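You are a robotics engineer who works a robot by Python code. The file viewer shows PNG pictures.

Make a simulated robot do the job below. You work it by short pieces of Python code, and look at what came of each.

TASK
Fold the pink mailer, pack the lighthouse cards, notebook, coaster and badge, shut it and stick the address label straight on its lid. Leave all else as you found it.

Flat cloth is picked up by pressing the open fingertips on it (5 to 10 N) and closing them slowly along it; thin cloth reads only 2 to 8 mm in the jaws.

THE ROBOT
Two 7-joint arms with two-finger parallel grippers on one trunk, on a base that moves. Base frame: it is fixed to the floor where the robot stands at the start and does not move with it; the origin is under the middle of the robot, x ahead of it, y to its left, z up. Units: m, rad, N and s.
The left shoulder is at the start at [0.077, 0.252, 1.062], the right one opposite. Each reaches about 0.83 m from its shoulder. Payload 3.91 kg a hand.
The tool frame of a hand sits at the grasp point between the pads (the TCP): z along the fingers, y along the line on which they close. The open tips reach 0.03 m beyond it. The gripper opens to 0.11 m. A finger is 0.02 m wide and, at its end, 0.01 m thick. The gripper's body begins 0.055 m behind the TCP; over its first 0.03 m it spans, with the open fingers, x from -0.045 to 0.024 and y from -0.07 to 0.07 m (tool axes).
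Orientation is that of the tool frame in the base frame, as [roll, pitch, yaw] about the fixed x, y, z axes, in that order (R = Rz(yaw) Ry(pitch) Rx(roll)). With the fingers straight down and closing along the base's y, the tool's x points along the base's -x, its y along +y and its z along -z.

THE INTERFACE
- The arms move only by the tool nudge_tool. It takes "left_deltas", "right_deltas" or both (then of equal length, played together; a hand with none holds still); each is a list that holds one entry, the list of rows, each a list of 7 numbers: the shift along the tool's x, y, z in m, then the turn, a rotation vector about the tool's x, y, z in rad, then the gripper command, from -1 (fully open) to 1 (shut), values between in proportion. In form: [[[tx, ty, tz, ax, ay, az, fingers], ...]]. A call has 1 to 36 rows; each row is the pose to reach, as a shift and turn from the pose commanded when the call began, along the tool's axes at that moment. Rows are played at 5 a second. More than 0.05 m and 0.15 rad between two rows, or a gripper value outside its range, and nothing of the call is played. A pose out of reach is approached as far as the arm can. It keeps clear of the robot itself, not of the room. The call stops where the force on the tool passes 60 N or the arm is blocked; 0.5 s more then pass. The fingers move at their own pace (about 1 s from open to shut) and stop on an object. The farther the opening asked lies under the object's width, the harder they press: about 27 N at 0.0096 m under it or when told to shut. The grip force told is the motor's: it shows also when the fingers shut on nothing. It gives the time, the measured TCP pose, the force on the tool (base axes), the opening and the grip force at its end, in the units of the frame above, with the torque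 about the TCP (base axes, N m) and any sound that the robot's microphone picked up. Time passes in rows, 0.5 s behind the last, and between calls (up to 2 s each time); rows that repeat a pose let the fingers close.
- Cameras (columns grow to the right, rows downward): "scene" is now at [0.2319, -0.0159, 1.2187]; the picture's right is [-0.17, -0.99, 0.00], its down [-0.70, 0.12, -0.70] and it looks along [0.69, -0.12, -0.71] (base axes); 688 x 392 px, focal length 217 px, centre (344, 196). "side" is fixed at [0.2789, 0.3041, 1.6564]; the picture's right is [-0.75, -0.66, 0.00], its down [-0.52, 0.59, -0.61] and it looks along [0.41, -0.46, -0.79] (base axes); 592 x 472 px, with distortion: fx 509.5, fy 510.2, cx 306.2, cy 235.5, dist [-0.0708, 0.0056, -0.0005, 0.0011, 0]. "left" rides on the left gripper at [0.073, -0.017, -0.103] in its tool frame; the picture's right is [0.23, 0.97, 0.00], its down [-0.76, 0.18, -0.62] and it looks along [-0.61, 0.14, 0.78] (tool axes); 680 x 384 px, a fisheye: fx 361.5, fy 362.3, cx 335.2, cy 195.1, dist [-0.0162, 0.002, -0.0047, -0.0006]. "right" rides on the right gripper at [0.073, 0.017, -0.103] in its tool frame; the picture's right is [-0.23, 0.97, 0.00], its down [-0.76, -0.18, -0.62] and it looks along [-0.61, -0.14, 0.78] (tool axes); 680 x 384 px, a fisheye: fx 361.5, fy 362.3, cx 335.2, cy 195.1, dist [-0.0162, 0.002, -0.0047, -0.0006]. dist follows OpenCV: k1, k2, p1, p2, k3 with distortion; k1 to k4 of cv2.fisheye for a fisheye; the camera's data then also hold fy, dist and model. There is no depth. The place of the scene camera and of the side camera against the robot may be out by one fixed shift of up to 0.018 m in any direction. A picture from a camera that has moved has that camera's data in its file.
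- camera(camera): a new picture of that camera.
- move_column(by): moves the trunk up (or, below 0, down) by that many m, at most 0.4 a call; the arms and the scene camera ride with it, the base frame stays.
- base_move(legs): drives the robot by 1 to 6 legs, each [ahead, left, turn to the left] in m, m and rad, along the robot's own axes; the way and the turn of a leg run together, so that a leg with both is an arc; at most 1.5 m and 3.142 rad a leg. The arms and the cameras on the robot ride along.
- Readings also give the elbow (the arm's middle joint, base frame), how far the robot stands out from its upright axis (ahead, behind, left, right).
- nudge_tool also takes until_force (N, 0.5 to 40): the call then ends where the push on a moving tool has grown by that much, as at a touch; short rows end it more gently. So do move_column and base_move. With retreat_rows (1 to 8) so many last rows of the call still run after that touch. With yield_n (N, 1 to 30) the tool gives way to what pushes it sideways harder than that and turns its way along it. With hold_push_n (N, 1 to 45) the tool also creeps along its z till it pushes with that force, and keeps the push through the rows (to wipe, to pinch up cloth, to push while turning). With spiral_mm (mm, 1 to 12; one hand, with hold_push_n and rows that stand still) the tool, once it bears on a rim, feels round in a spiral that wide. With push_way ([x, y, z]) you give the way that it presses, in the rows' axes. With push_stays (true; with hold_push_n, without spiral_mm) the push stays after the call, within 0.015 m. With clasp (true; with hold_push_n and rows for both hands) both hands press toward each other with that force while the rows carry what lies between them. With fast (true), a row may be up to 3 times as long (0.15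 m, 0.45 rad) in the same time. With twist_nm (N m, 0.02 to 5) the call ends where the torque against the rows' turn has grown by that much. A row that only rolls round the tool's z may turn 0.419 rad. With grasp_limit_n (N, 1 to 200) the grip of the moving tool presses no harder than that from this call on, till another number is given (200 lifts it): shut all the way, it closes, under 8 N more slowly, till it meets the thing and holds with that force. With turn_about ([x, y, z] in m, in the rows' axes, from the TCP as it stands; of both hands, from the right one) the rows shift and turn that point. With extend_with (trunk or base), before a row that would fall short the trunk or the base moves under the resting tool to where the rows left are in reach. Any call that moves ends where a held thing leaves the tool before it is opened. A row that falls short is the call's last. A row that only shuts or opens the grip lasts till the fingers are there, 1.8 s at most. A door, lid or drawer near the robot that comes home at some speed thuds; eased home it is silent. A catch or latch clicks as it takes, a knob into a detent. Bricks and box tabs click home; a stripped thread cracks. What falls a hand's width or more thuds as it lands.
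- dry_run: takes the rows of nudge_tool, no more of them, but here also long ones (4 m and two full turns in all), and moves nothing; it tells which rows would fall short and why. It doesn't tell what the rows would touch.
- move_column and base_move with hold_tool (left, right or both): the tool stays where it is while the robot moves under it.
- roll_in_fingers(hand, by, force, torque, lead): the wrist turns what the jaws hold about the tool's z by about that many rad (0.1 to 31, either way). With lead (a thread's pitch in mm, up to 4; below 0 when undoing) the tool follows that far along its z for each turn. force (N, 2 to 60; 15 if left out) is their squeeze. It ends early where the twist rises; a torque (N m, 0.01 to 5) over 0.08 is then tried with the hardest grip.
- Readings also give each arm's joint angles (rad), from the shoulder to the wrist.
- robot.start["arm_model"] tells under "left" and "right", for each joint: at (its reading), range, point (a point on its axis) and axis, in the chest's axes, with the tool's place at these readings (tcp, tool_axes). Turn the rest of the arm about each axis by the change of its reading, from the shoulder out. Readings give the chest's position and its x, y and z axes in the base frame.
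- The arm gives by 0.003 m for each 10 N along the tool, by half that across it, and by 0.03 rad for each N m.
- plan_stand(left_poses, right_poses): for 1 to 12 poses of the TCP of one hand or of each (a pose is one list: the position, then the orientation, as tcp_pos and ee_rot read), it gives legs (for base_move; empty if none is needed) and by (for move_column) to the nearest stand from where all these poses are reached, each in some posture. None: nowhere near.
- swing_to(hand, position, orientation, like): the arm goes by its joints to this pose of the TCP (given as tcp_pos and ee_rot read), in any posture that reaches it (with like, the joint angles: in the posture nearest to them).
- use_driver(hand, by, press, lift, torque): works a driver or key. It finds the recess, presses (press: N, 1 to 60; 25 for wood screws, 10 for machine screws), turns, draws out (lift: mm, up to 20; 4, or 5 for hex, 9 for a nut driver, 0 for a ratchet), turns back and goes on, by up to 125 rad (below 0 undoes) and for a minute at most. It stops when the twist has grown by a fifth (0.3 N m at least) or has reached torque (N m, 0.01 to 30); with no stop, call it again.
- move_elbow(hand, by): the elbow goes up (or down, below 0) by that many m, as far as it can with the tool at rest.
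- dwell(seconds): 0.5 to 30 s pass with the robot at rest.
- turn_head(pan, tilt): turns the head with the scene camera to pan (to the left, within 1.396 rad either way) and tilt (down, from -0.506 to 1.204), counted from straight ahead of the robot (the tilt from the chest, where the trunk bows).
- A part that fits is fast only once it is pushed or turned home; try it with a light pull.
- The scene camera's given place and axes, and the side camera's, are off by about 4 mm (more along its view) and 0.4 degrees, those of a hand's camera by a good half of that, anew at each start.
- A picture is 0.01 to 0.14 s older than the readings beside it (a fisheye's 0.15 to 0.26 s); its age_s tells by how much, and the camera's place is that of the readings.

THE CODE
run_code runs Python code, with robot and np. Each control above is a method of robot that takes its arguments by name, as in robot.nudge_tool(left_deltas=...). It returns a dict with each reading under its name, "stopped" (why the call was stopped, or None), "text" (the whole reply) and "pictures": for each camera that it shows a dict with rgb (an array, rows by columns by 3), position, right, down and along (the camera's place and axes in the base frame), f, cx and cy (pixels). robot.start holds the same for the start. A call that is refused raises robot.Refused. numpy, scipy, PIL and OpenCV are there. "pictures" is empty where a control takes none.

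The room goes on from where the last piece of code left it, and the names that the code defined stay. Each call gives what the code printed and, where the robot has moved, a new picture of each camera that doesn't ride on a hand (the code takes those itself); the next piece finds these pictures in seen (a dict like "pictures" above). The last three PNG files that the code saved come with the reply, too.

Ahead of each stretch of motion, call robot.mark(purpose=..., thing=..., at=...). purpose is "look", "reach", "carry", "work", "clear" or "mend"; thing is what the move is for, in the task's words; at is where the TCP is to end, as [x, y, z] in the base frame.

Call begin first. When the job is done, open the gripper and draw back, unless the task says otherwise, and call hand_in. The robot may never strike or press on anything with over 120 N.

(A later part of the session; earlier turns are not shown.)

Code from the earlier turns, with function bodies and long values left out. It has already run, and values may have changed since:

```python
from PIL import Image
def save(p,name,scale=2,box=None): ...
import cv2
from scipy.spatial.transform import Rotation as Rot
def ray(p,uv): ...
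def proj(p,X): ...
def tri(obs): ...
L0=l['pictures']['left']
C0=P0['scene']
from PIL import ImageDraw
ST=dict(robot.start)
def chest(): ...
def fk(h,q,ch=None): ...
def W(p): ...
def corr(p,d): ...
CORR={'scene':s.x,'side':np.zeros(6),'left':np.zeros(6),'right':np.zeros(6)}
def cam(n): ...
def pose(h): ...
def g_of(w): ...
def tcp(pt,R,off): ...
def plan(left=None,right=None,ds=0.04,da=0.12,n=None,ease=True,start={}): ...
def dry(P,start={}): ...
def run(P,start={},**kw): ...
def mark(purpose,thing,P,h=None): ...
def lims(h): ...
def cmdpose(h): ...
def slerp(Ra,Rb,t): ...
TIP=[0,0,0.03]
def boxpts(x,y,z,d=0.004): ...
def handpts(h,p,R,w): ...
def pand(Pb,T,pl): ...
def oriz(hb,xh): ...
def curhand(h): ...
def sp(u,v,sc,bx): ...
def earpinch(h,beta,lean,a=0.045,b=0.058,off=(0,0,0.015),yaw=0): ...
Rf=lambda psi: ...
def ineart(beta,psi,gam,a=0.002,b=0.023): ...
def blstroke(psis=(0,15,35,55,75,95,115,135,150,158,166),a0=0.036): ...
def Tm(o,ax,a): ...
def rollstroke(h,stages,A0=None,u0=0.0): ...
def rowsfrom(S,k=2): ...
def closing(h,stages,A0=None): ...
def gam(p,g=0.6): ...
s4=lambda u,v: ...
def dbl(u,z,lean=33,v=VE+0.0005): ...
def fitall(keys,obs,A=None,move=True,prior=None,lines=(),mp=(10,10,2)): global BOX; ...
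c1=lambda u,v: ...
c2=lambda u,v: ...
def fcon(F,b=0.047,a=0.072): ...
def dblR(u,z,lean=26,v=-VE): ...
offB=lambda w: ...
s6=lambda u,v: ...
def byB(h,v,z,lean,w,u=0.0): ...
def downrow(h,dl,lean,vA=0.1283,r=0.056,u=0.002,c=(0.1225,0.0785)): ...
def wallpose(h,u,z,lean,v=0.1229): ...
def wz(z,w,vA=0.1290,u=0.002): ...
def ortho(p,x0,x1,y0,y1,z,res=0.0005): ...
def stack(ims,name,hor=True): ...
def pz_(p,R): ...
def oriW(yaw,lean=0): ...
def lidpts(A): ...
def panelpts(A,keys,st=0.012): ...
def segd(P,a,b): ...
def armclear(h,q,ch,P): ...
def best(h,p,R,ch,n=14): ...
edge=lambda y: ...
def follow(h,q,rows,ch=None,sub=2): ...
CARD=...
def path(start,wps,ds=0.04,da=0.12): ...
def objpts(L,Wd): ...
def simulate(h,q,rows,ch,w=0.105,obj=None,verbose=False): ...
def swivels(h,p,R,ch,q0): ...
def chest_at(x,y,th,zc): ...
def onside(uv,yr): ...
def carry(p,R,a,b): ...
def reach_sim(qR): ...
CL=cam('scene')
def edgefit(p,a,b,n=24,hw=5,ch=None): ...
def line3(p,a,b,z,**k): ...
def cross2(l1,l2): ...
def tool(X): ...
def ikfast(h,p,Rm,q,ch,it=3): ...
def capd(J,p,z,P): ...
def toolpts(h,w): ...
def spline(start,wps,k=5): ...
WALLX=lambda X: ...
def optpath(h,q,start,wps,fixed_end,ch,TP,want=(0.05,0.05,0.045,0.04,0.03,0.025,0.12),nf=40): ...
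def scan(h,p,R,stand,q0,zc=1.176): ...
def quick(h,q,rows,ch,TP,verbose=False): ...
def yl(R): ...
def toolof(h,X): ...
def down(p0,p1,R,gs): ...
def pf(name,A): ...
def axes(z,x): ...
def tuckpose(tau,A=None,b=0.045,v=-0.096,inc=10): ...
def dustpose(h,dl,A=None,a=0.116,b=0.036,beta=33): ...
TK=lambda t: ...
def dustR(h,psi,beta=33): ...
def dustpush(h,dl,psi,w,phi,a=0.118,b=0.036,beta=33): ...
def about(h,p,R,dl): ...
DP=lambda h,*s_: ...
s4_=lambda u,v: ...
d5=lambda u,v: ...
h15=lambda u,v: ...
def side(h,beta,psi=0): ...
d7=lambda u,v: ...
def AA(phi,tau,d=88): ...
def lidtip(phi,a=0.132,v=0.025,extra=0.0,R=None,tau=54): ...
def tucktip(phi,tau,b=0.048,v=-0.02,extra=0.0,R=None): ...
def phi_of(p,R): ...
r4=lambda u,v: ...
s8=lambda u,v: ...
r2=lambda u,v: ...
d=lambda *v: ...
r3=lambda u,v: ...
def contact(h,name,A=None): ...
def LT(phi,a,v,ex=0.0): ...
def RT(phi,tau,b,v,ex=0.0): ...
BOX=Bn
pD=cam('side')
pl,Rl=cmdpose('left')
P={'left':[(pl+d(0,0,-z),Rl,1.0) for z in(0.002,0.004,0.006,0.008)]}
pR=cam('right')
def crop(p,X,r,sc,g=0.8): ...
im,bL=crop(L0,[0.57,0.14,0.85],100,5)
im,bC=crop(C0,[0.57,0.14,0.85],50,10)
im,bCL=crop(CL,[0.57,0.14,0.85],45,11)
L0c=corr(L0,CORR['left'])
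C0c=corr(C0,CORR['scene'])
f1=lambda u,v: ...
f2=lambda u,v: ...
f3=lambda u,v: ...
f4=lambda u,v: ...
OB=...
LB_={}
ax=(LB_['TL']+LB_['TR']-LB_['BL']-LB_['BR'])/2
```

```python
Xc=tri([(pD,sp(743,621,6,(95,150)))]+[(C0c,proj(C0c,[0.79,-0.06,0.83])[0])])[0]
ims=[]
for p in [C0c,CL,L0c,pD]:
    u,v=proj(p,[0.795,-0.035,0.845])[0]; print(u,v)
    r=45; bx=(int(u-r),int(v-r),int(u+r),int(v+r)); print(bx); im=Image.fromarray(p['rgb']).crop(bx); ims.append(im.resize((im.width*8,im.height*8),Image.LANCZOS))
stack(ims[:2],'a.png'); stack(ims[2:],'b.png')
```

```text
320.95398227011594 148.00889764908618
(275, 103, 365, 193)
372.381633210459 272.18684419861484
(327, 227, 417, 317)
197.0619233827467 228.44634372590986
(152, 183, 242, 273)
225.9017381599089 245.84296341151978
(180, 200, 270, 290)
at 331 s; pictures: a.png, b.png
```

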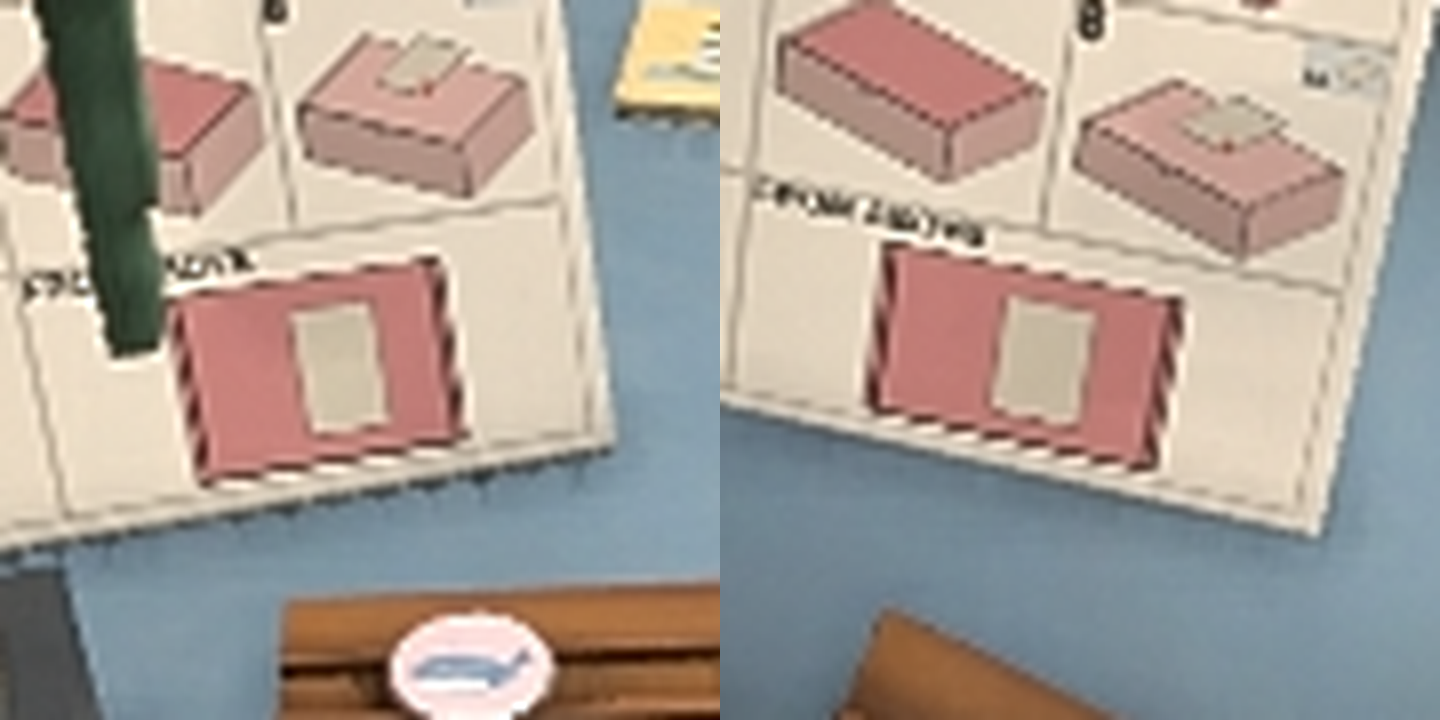

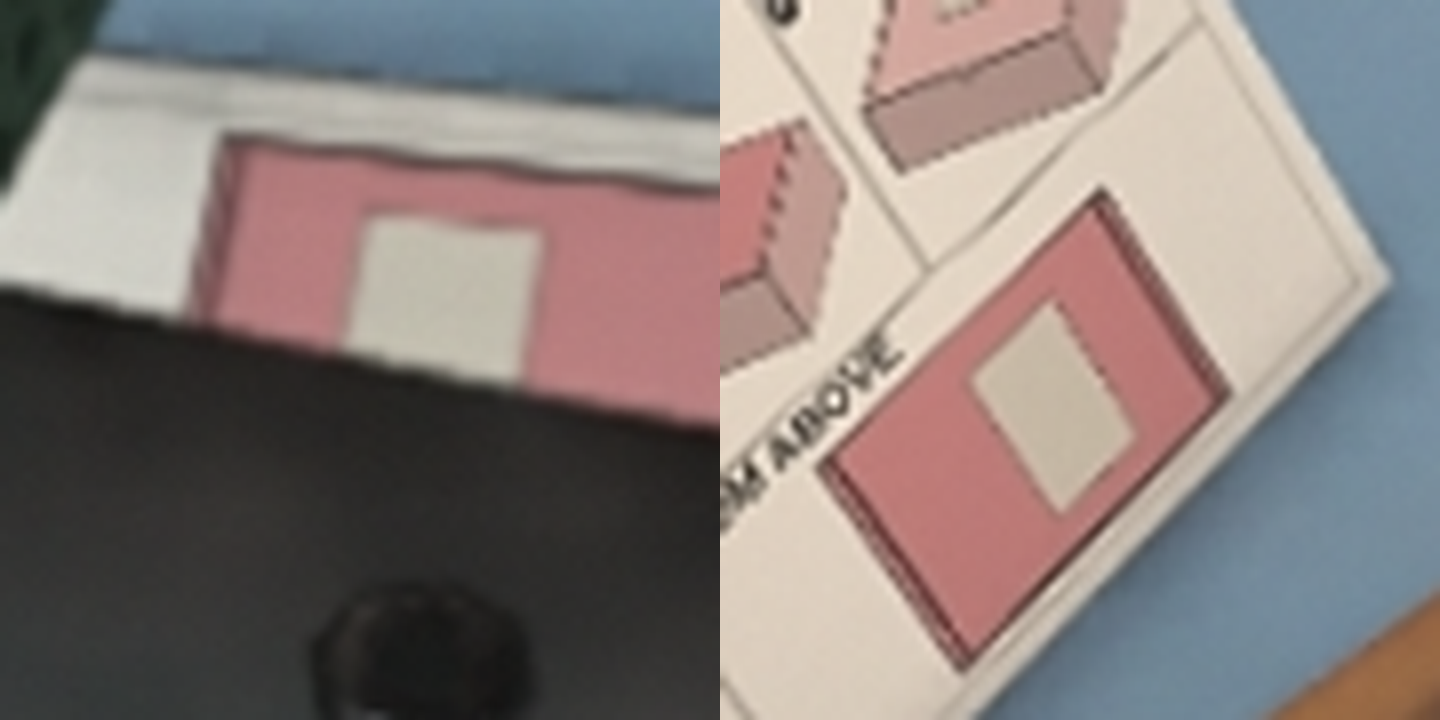

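```python
dst=np.float32([[0.0865,0.1275],[0.0865,-0.1275],[-0.0865,-0.1275],[-0.0865,0.1275]])
for bx,lb in[([(883,243),(1187,298),(1155,473),(865,412)],[(1008,296),(1098,311),(1079,428),(992,411)]),([(815,467),(1102,187),(1233,396),(963,676)],[(969,377),(1056,300),(1138,437),(1060,520)])]:
    Hm=cv2.getPerspectiveTransform(np.float32(bx),dst); q=cv2.perspectiveTransform(np.float32([lb]),Hm)[0]; print(q.round(4),q.mean(0).round(4))
print(ST['robot x, y, heading'],ST['chest position'],ST['left_joint angles'],lims('left').T, CARD.shape)
print(fk('left',np.array(ST['left_joint angles']))[2])
```

```text
[[ 0.0577  0.016 ]
 [ 0.0593 -0.0592]
 [-0.0575 -0.0591]
 [-0.0584  0.0161]] [ 0.0003 -0.0216]
[[ 0.0573  0.0155]
 [ 0.0529 -0.0602]
 [-0.0572 -0.0564]
 [-0.0586  0.0182]] [-0.0014 -0.0207]
[0.2209, -0.6337, 0.202] [0.2568, -0.6276, 1.1758] [1.501, 0.401, -1.171, 1.529, 1.429, -1.241, -0.6] [[-1.1519 -0.4014 -2.5656  0.0349 -2.8623 -2.0071 -3.002 ]
 [ 2.9671  2.5656  2.5656  2.5133  2.8623  2.0071  3.002 ]] (550, 3)
[[ 0.2378 -0.4457  1.1678]
 [ 0.2236 -0.3771  1.1678]
 [ 0.2954 -0.3224  1.1252]
 [ 0.4828 -0.2167  1.0311]
 [ 0.5714 -0.2688  1.0338]
 [ 0.7156 -0.4163  1.0672]
 [ 0.722  -0.4457  1.0212]]
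at 331 s; pictures: none, as the robot has not moved
```

```python
LAB0=(LB_['BL']+LB_['BR'])/2; LAB0[2]=0.875; hdL=np.radians(6.2); eL=np.array([np.cos(hdL),np.sin(hdL),0])
def RH(hd,pitch=0,roll=0):
    "hand pointing along heading hd (deg), pitched down, camera on the left, closing axis upright"
    return Rot.from_euler('z',hd,degrees=True)*Rot.from_euler('y',pitch,degrees=True)*Rot.from_euler('x',roll,degrees=True)*axes([1,0,0],[0,1,0])
RG=RH(6.2)
pl,Rl=pose('left')
def T_(tip,R,g): return (tcp(tip,R,TIP),R,g)
gO=g_of(0.03)
WA=[T_(W([-0.010,0.000,0.105]),Rl,1.0),T_([0.715,-0.44,0.945],slerp(Rl,RG,0.2),1.0),T_([0.68,-0.30,0.96],slerp(Rl,RG,0.45),g_of(0.01))]
WB=[T_([0.62,-0.15,0.955],slerp(Rl,RG,0.7),g_of(0.02)),T_([0.535,-0.01,0.925],slerp(Rl,RG,0.9),gO),T_([0.482,0.08,0.89],RG,gO),T_(LAB0-eL*0.02,RG,gO),T_(LAB0+eL*0.018,RG,gO)]
P=plan(WA+WB,None,0.04,0.12,start={'left':(pl,Rl)})
ch=chest(); q0=np.array(ST['left_joint angles'])
F_=follow('left',q0,P['left'],ch,1)
for r,(q,e,a) in list(zip(P['left'],F_))[::2]:
    J=fk('left',q,ch)[2]; print(r[0].round(3),'el',J[3].round(2),'wr',J[5].round(2),q.round(2),round(e,4),round(armclear('left',q,ch,CARD),3))
dry(P,{'left':(pl,Rl)})
RP=RH(np.degrees(BOX['a']),9)
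WC=[T_(LAB0+eL*0.012+[0,0,0.04],RG,1),T_([0.56,0.02,0.95],RH(8,3),1),T_([0.67,-0.2,0.97],RH(12,6),1),T_([0.71,-0.42,0.96],RH(16,9),1),T_(W([-0.04,-0.021,0.13]),RP,1),T_(W([-0.04,-0.021,0.092]),RP,1)]
P2=plan(WC,None,0.04,0.12,start={'left':WB[-1][:2]})
F2=follow('left',F_[-1][0],P2['left'],ch,1)
for r,(q,e,a) in list(zip(P2['left'],F2))[::2]:
    J=fk('left',q,ch)[2]; print(r[0].round(3),'el',J[3].round(2),'wr',J[5].round(2),q.round(2),round(e,4),round(armclear('left',q,ch,CARD),3))
```

```text
[ 0.731 -0.509  0.934] el [ 0.48 -0.21  1.04] wr [ 0.71 -0.41  1.09] [ 1.53  0.44 -1.15  1.59  1.45 -1.28 -0.56] 0.0 0.284
[ 0.714 -0.458  0.956] el [ 0.45 -0.16  1.05] wr [ 0.66 -0.37  1.12] [ 1.53  0.62 -1.13  1.83  1.31 -1.25 -0.49] 0.0 0.3
[ 0.692 -0.393  0.973] el [ 0.39 -0.11  1.07] wr [ 0.6  -0.33  1.13] [ 1.49  0.84 -1.1   2.05  1.15 -1.18 -0.47] 0.0 0.297
[ 0.665 -0.312  0.979] el [ 0.31 -0.06  1.09] wr [ 0.54 -0.27  1.11] [ 1.39  1.13 -1.07  2.22  0.98 -1.   -0.5 ] 0.0 0.29
[ 0.63  -0.229  0.975] el [ 0.22 -0.05  1.13] wr [ 0.48 -0.2   1.09] [ 1.24  1.44 -1.08  2.29  0.69 -0.65 -0.41] 0.0 0.297
[ 0.591 -0.146  0.967] el [ 0.15 -0.05  1.18] wr [ 0.42 -0.14  1.05] [ 1.3   1.68 -1.37  2.25 -0.15 -0.34  0.24] 0.0 0.317
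[ 0.544 -0.072  0.946] el [ 0.11 -0.06  1.18] wr [ 0.36 -0.08  1.  ] [ 1.51  1.79 -1.78  2.1  -1.33 -0.39  1.25] 0.0 0.339
[ 0.499 -0.002  0.925] el [ 0.11 -0.06  1.18] wr [ 0.31 -0.02  0.95] [ 1.43  1.79 -1.88  1.86 -1.74 -0.72  1.63] 0.0 0.36
[0.462 0.06  0.898] el [ 0.14 -0.05  1.16] wr [0.27 0.04 0.9 ] [ 1.37  1.69 -1.99  1.56 -1.81 -1.04  1.78] 0.0 0.378
[0.47  0.11  0.875] el [ 0.18 -0.05  1.13] wr [0.28 0.09 0.88] [ 1.33  1.53 -2.04  1.25 -1.79 -1.16  1.92] 0.0 0.36
every row is in reach
[0.495 0.112 0.903] el [ 0.17 -0.05  1.14] wr [0.31 0.09 0.9 ] [ 1.4   1.57 -1.97  1.31 -1.85 -1.04  1.94] 0.0 0.341
[0.511 0.067 0.932] el [ 0.14 -0.05  1.17] wr [0.32 0.04 0.94] [ 1.46  1.7  -1.9   1.6  -1.8  -0.85  1.77] 0.0 0.341
[0.537 0.002 0.953] el [ 0.13 -0.06  1.17] wr [ 0.35 -0.03  0.96] [ 1.5   1.75 -1.85  1.88 -1.54 -0.69  1.42] 0.0 0.333
[ 0.573 -0.071  0.96 ] el [ 0.15 -0.05  1.16] wr [ 0.39 -0.1   0.97] [ 1.52  1.67 -1.82  2.09 -1.13 -0.72  0.95] 0.0 0.312
[ 0.612 -0.148  0.967] el [ 0.2  -0.05  1.14] wr [ 0.43 -0.18  0.98] [ 1.54  1.51 -1.8   2.24 -0.77 -0.89  0.56] 0.0 0.291
[ 0.645 -0.23   0.972] el [ 0.28 -0.05  1.11] wr [ 0.46 -0.27  0.99] [ 1.57  1.26 -1.78  2.31 -0.55 -1.16  0.32] 0.0 0.287
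[ 0.661 -0.316  0.969] el [ 0.36 -0.09  1.07] wr [ 0.48 -0.36  0.99] [ 1.54  0.96 -1.76  2.33 -0.46 -1.47  0.19] 0.0 0.318
[ 0.676 -0.399  0.966] el [ 0.43 -0.15  1.04] wr [ 0.5  -0.45  0.99] [ 1.52  0.66 -1.72  2.25 -0.4  -1.7   0.11] 0.0 0.354
[ 0.682 -0.476  0.955] el [ 0.47 -0.22  1.01] wr [ 0.5  -0.53  0.98] [ 1.48  0.4  -1.71  2.12 -0.4  -1.84  0.07] 0.0 0.323
[ 0.684 -0.543  0.942] el [ 0.49 -0.29  0.99] wr [ 0.5  -0.6   0.97] [ 1.44  0.18 -1.72  1.96 -0.42 -1.91  0.06] 0.0 0.322
[ 0.684 -0.564  0.9  ] el [ 0.49 -0.31  0.97] wr [ 0.5  -0.62  0.93] [ 1.37  0.11 -1.77  1.82 -0.46 -1.87  0.13] 0.0 0.329
at 331 s; pictures: scene, side
```

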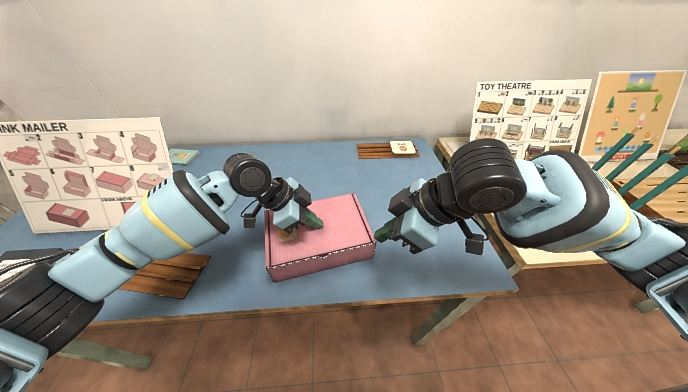

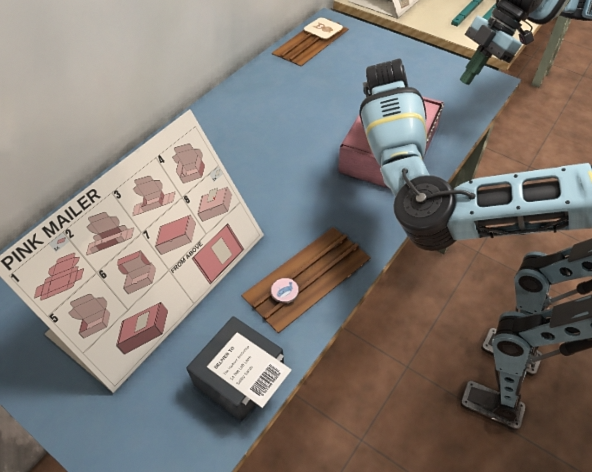

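```python
from scipy.spatial import cKDTree
Rd=Rot.from_euler('z',hdL)
DISP=LAB0+Rd.apply(boxpts((0.0335,0.141),(-0.059,0.059),(-0.075,0.0),0.004)); BAR=LAB0+Rd.apply(boxpts((0.024,0.0335),(-0.05,0.05),(-0.004,0.0),0.002))
LABP=LAB0+Rd.apply([[x,y,0] for x in np.arange(0,0.116,0.003) for y in np.arange(-0.0385,0.039,0.0035)])
TRAY=boxpts((0.56,0.72),(-0.25,0.02),(0.80,0.835),0.008)
BOXP=W(boxpts((-0.088,0.088),(-0.128,0.128),(0,0.08),0.005))
KD={k:cKDTree(v) for k,v in dict(disp=np.vstack([DISP,BAR]),label=LABP,tray=TRAY,box=BOXP,card=CARD).items()}
def chk(h,rows,q0,step=2,obj=None):
    F_=follow(h,q0,rows,chest(),1)
    for i,(r,(q,e,a)) in enumerate(zip(rows,F_)):
        if i%step and i!=len(rows)-1: continue
        H=W(np.vstack([v[::3] for v in handpts(h,r[0],r[1],(1-r[2])*0.055).values()]))
        if obj is not None: H=np.vstack([H,r[0]+r[1].apply(obj)])
        print(i,(r[0]+r[1].apply(TIP)).round(3),q.round(2),round(e,4),{k:int(t.query(H)[0].min()*1000) for k,t in KD.items() if t.query(H)[0].min()<0.06},'zmin',H[:,2].min().round(3))
    return F_[-1][0]
WA=[T_(W([-0.010,0.000,0.105]),Rl,1.0),T_([0.725,-0.45,0.945],slerp(Rl,RG,0.25),1.0),T_([0.70,-0.32,0.96],slerp(Rl,RG,0.6),g_of(0.01))]
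WB=[T_([0.635,-0.16,0.955],slerp(Rl,RG,0.9),g_of(0.02)),T_([0.54,-0.02,0.925],RG,gO),T_([0.483,0.075,0.89],RG,gO),T_(LAB0-eL*0.02,RG,gO)]
P=plan(WA+WB,None,0.04,0.12,start={'left':(pl,Rl)}); print(len(P['left']))
chk('left',P['left'],q0); dry(P,{'left':(pl,Rl)})
```

```text
22
0 [ 0.735 -0.526  0.908] [ 1.53  0.43 -1.15  1.59  1.45 -1.28 -0.56] 0.0 {'box': 19} zmin 0.903
2 [ 0.73  -0.49   0.925] [ 1.53  0.56 -1.15  1.79  1.3  -1.24 -0.48] 0.0 {'box': 35} zmin 0.919
4 [ 0.725 -0.448  0.945] [ 1.52  0.7  -1.14  1.98  1.1  -1.21 -0.41] 0.0 {'box': 55} zmin 0.938
6 [ 0.714 -0.391  0.951] [ 1.45  0.88 -1.14  2.16  0.84 -1.13 -0.36] 0.0 {'box': 59} zmin 0.942
8 [ 0.702 -0.332  0.958] [ 1.32  1.07 -1.12  2.29  0.52 -1.01 -0.3 ] 0.0 {} zmin 0.946
10 [ 0.673 -0.251  0.957] [ 1.1   1.33 -1.08  2.34  0.03 -0.77 -0.05] 0.0 {} zmin 0.938
12 [ 0.638 -0.166  0.955] [ 0.91  1.54 -1.13  2.25 -0.77 -0.7   0.58] 0.0 {} zmin 0.915
14 [ 0.591 -0.095  0.941] [ 0.83  1.67 -1.25  2.11 -1.25 -0.81  1.08] 0.0 {} zmin 0.893
16 [ 0.545 -0.028  0.927] [ 0.76  1.71 -1.34  1.92 -1.52 -0.98  1.38] 0.0 {} zmin 0.873
18 [0.509 0.032 0.906] [ 0.71  1.69 -1.39  1.69 -1.66 -1.1   1.62] 0.0 {'disp': 42, 'label': 35} zmin 0.852
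20 [0.485 0.086 0.885] [ 0.69  1.61 -1.42  1.42 -1.75 -1.17  1.82] 0.0 {'disp': 52, 'label': 28} zmin 0.831
21 [0.491 0.112 0.875] [ 0.7   1.54 -1.4   1.26 -1.81 -1.16  1.92] 0.0 {'disp': 45, 'label': 25} zmin 0.821
every row is in reach
at 331 s; pictures: scene, side
```

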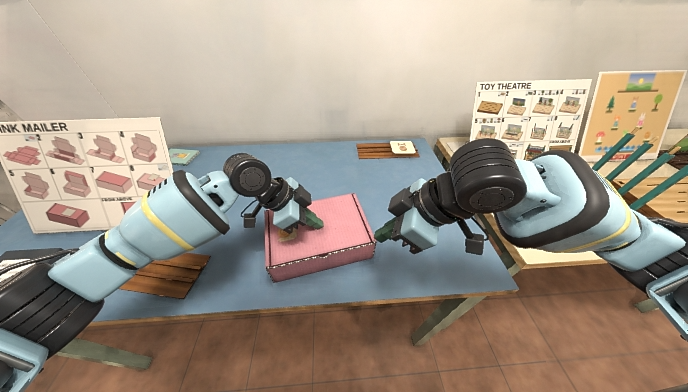

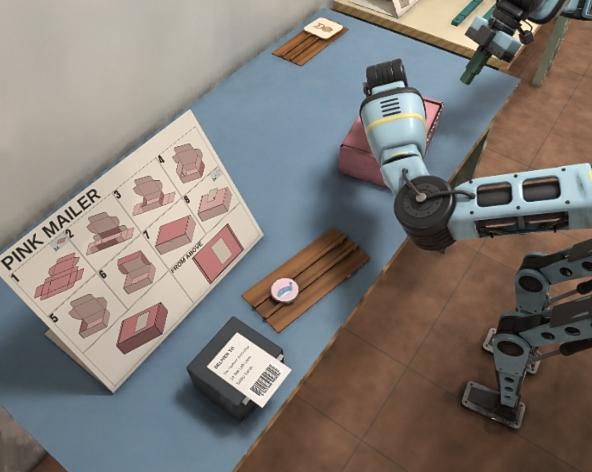

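```python
PA={'left':P['left'][:5]}; REST=P['left'][5:]
mark('clear','pink mailer',PA,'left')
run(PA,{'left':(pl,Rl)})
pS=cam('scene'); pR=cam('right'); save(gam(pS,0.8),'a.png',8,(250,185,390,290)); save(gam(pR,0.6),'b.png',4,(140,0,480,210))
```

```text
> left joints allow a turn about the tool's z of: [2.793, -4.189]
  > stops so far: 1, the hardest at 65 N
l tcp [-0.0051  0.0937  0.1674] tip [0.0049 0.0792 0.1431] F [-0.6 -0.6 -0.2] T [-0.01  0.01  0.02] w 0.0002 q [ 1.52  0.7  -1.14  1.97  1.11 -1.21 -0.42]
r tcp [-0.131  -0.1213  0.1814] tip [-0.1222 -0.1089  0.1555] F [-0.4  0.4 -0.3] T [ 0.02 -0.02 -0.02] w 0.0003 q [ 1.37  0.84 -0.94  2.3   1.24 -1.42  0.23]
at 332 s; pictures: scene, side, a.png, b.png
```

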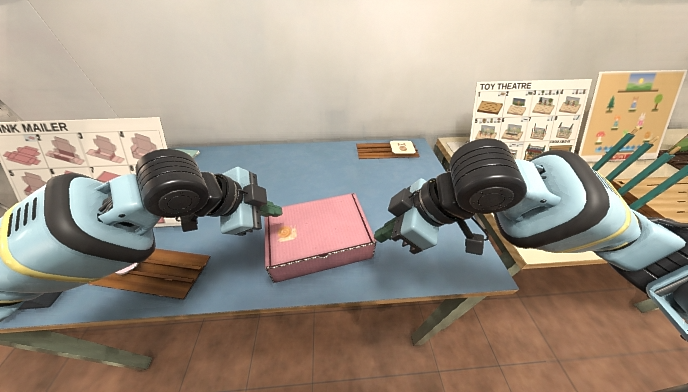

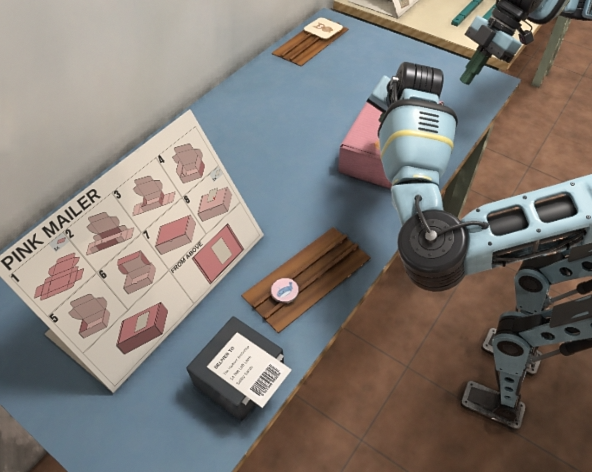

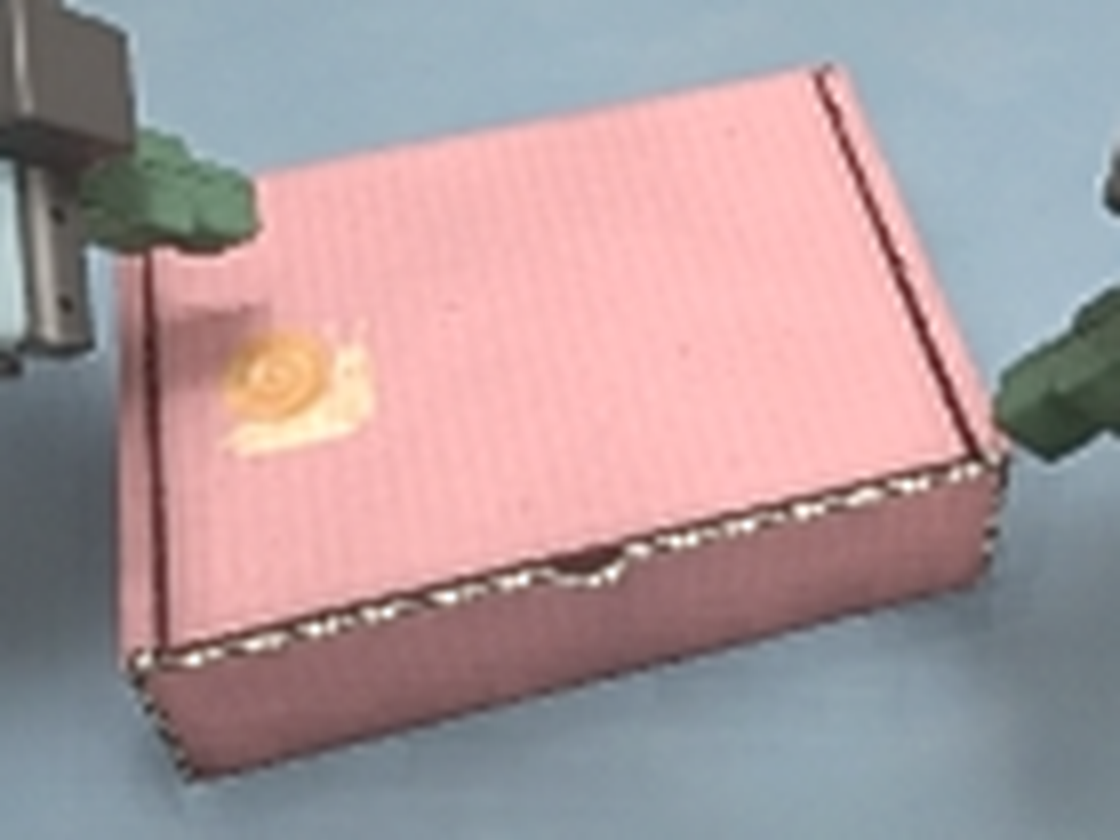

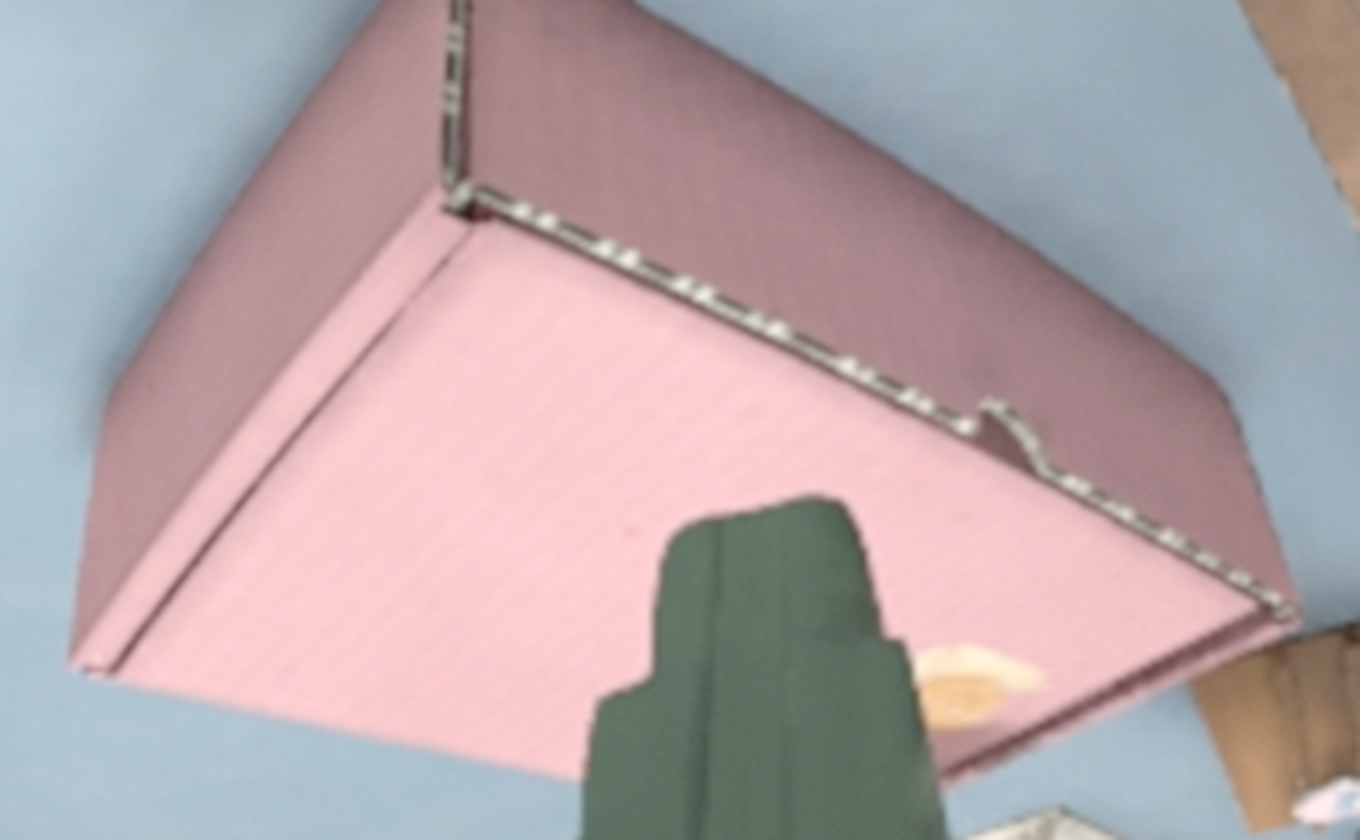

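```python
PB={'left':REST}
robot.mark(purpose='reach',thing='address label',at=[round(float(x),4) for x in tcp(LAB0+eL*0.018,RG,TIP)])
run(PB,{'left':pose('left')})
pL=cam('left'); pD=cam('side'); pS=cam('scene'); pR=cam('right')
def draw(p,polys,name,sc=2,bx=None,g=0.8):
    im=Image.fromarray(gam(p,g)['rgb']); bx=bx or (0,0,im.width,im.height); im=im.crop(bx); im=im.resize((im.width*sc,im.height*sc),Image.LANCZOS); dd=ImageDraw.Draw(im)
    for pl_ in polys:
        pl_=np.array(pl_); X=np.vstack([np.linspace(a,b,12) for a,b in zip(pl_,np.roll(pl_,-1,0))]); uv=(proj(p,X)-bx[:2]+0.5)*sc-0.5; dd.line([tuple(x) for x in uv],fill=(0,255,255))
    im.save(name)
LPOLY=[LAB0+Rd.apply([x,y,0]) for x,y in[(0,-.0385),(0,.0385),(.115,.0385),(.115,-.0385)]]
draw(pL,[LPOLY],'a.png',2); save(gam(pL,0.8),'b.png',4,(190,0,530,230)); draw(pD,[LPOLY],'c.png',5,(175,300,385,472))
print(pose('left')[0]+pose('left')[1].apply(TIP),(pose('left')[1]*RG.inv()).as_rotvec())
```

```text
> left joints allow a turn about the tool's z of: [4.887, -1.047]
  > stops so far: 1, the hardest at 65 N
l tcp [-0.088   0.6856  0.0729] tip [-0.0585  0.68    0.0729] F [-0.3 -0.   0.2] T [ 0.03 -0.01 -0.01] w 0.0302 q [ 0.62  1.54 -1.34  1.27 -1.81 -1.17  1.91]
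r tcp [-0.1311 -0.1211  0.1816] tip [-0.1224 -0.1087  0.1557] F [-0.6 -1.3 -0.7] T [-0.   -0.01 -0.01] w 0.0003 q [ 1.36  0.84 -0.95  2.29  1.23 -1.41  0.23]
[0.4889 0.1096 0.8762] [ 0.004   0.0006 -0.    ]
at 337 s; pictures: scene, side, a.png, b.png, c.png
```

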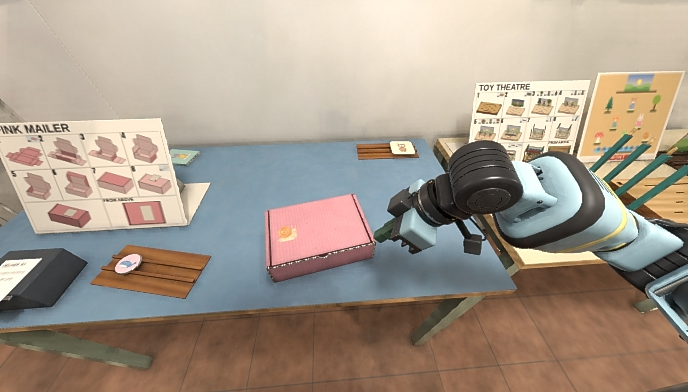

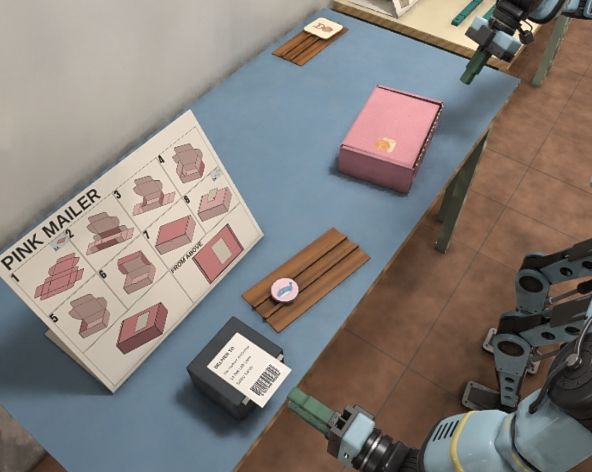

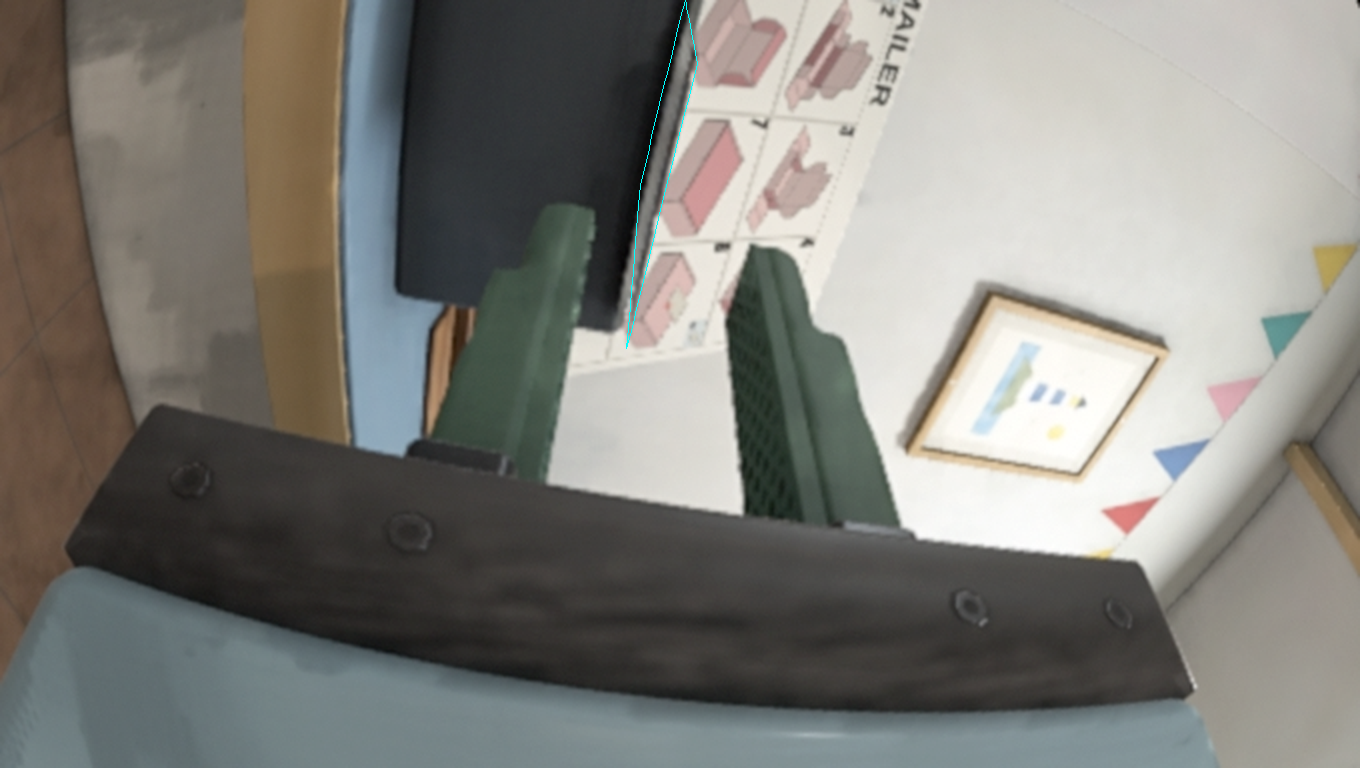

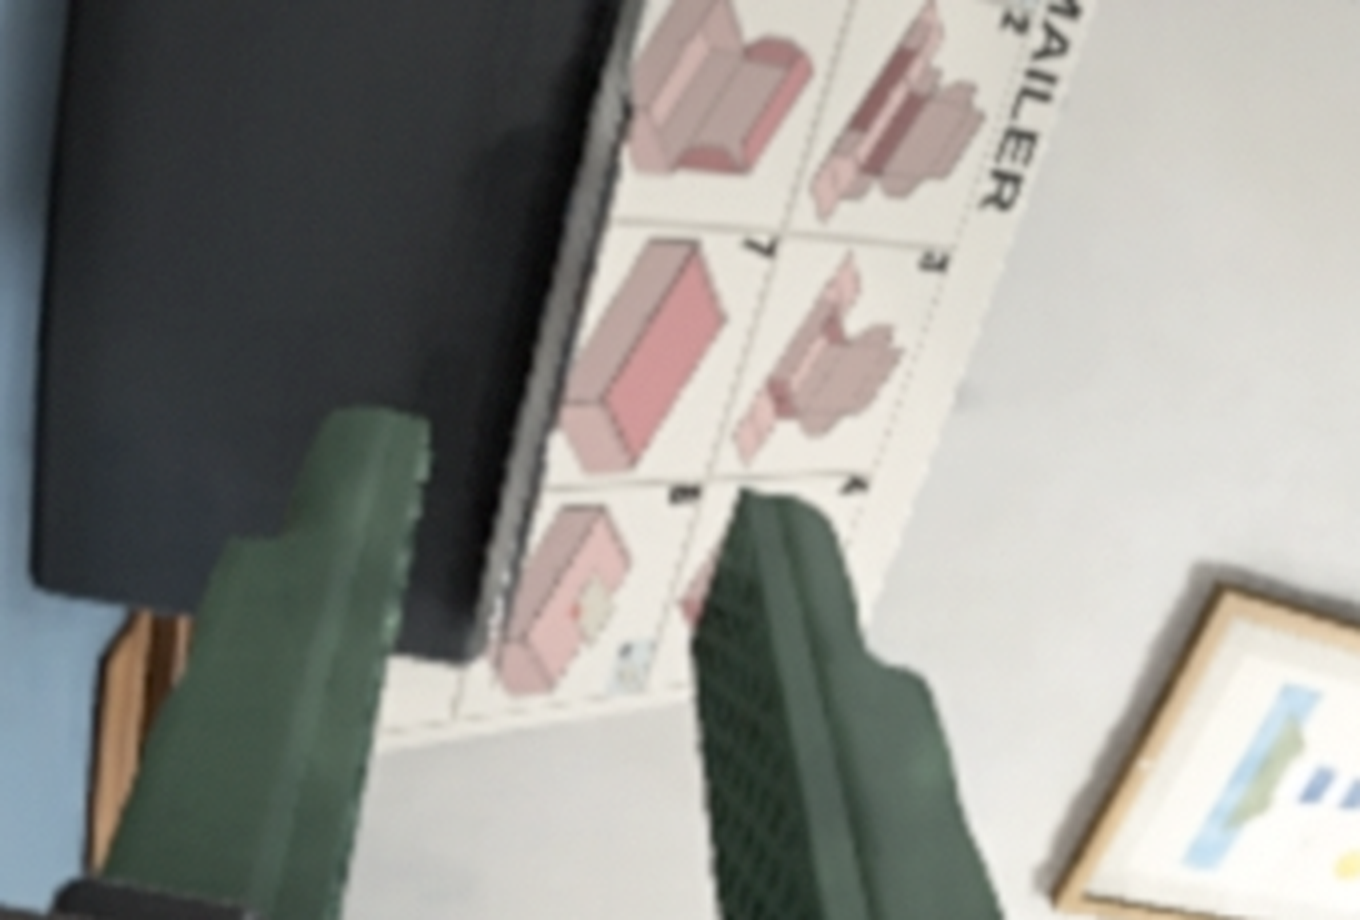

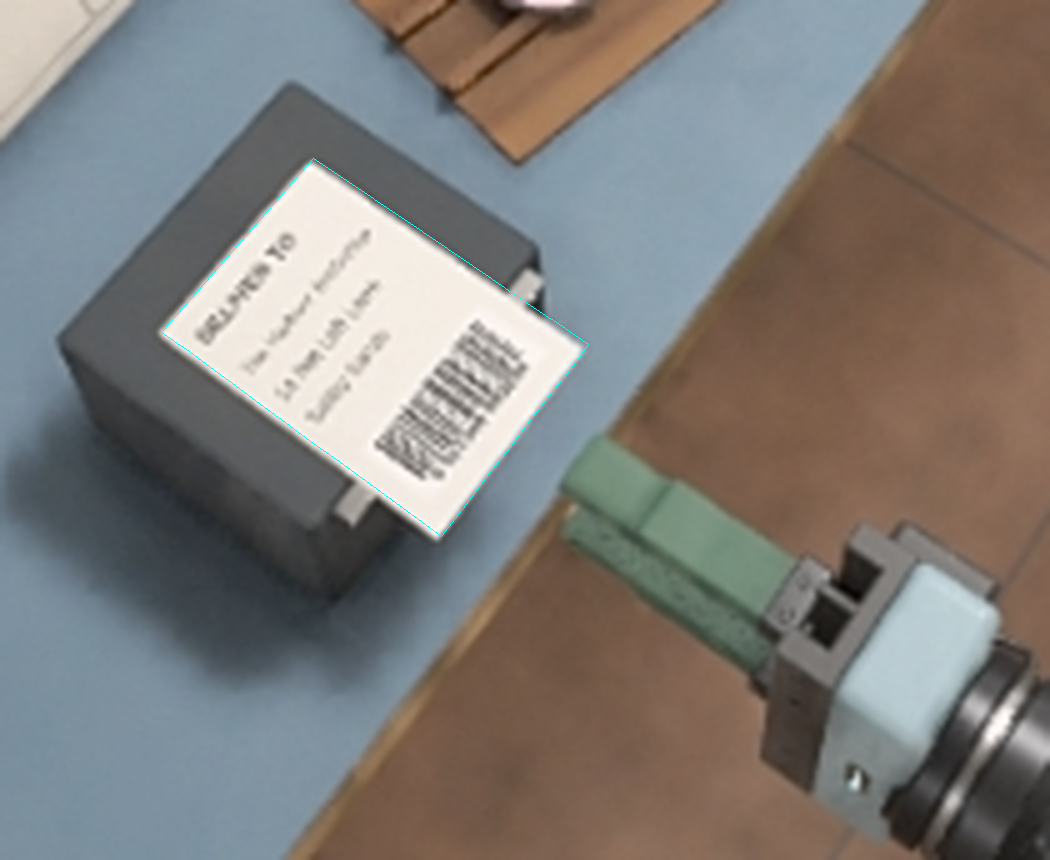

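```python
for uv in[(634,110),(603,222),(560,400),(510,620)]:
    dd=ray(pL,sp(*uv,4,(190,0)))[0]; t=((LAB0-pL['position'])@eL)/(dd@eL); print(Rd.inv().apply(pL['position']+dd*t-LAB0).round(4))
# fingertip centre as the same camera sees it
for uv in[(430,420),(742,490)]:
    p_,R_=pose('left'); dd=R_.inv().apply(ray(pL,sp(*uv,4,(190,0)))[0]); o_=R_.inv().apply(pL['position']-p_); t=(0.03-o_[2])/dd[2]; print('finger',(o_+dd*t).round(4))
save(gam(pD,0.8),'a.png',8,(328,75,458,205)); save(gam(pS,0.8),'b.png',8,(250,185,390,290)); save(gam(pR,0.6),'c.png',4,(140,0,480,210))
BS,BD,BR_=pS,pD,pR
```

```text
[ 0.      0.0403 -0.0006]
[ 0.      0.027  -0.0009]
[-0.      0.0047 -0.0007]
[ 0.     -0.0262 -0.0004]
finger [ 0.0112 -0.0161  0.03  ]
finger [0.0107 0.0166 0.03  ]
at 337 s; pictures: a.png, b.png, c.png
```

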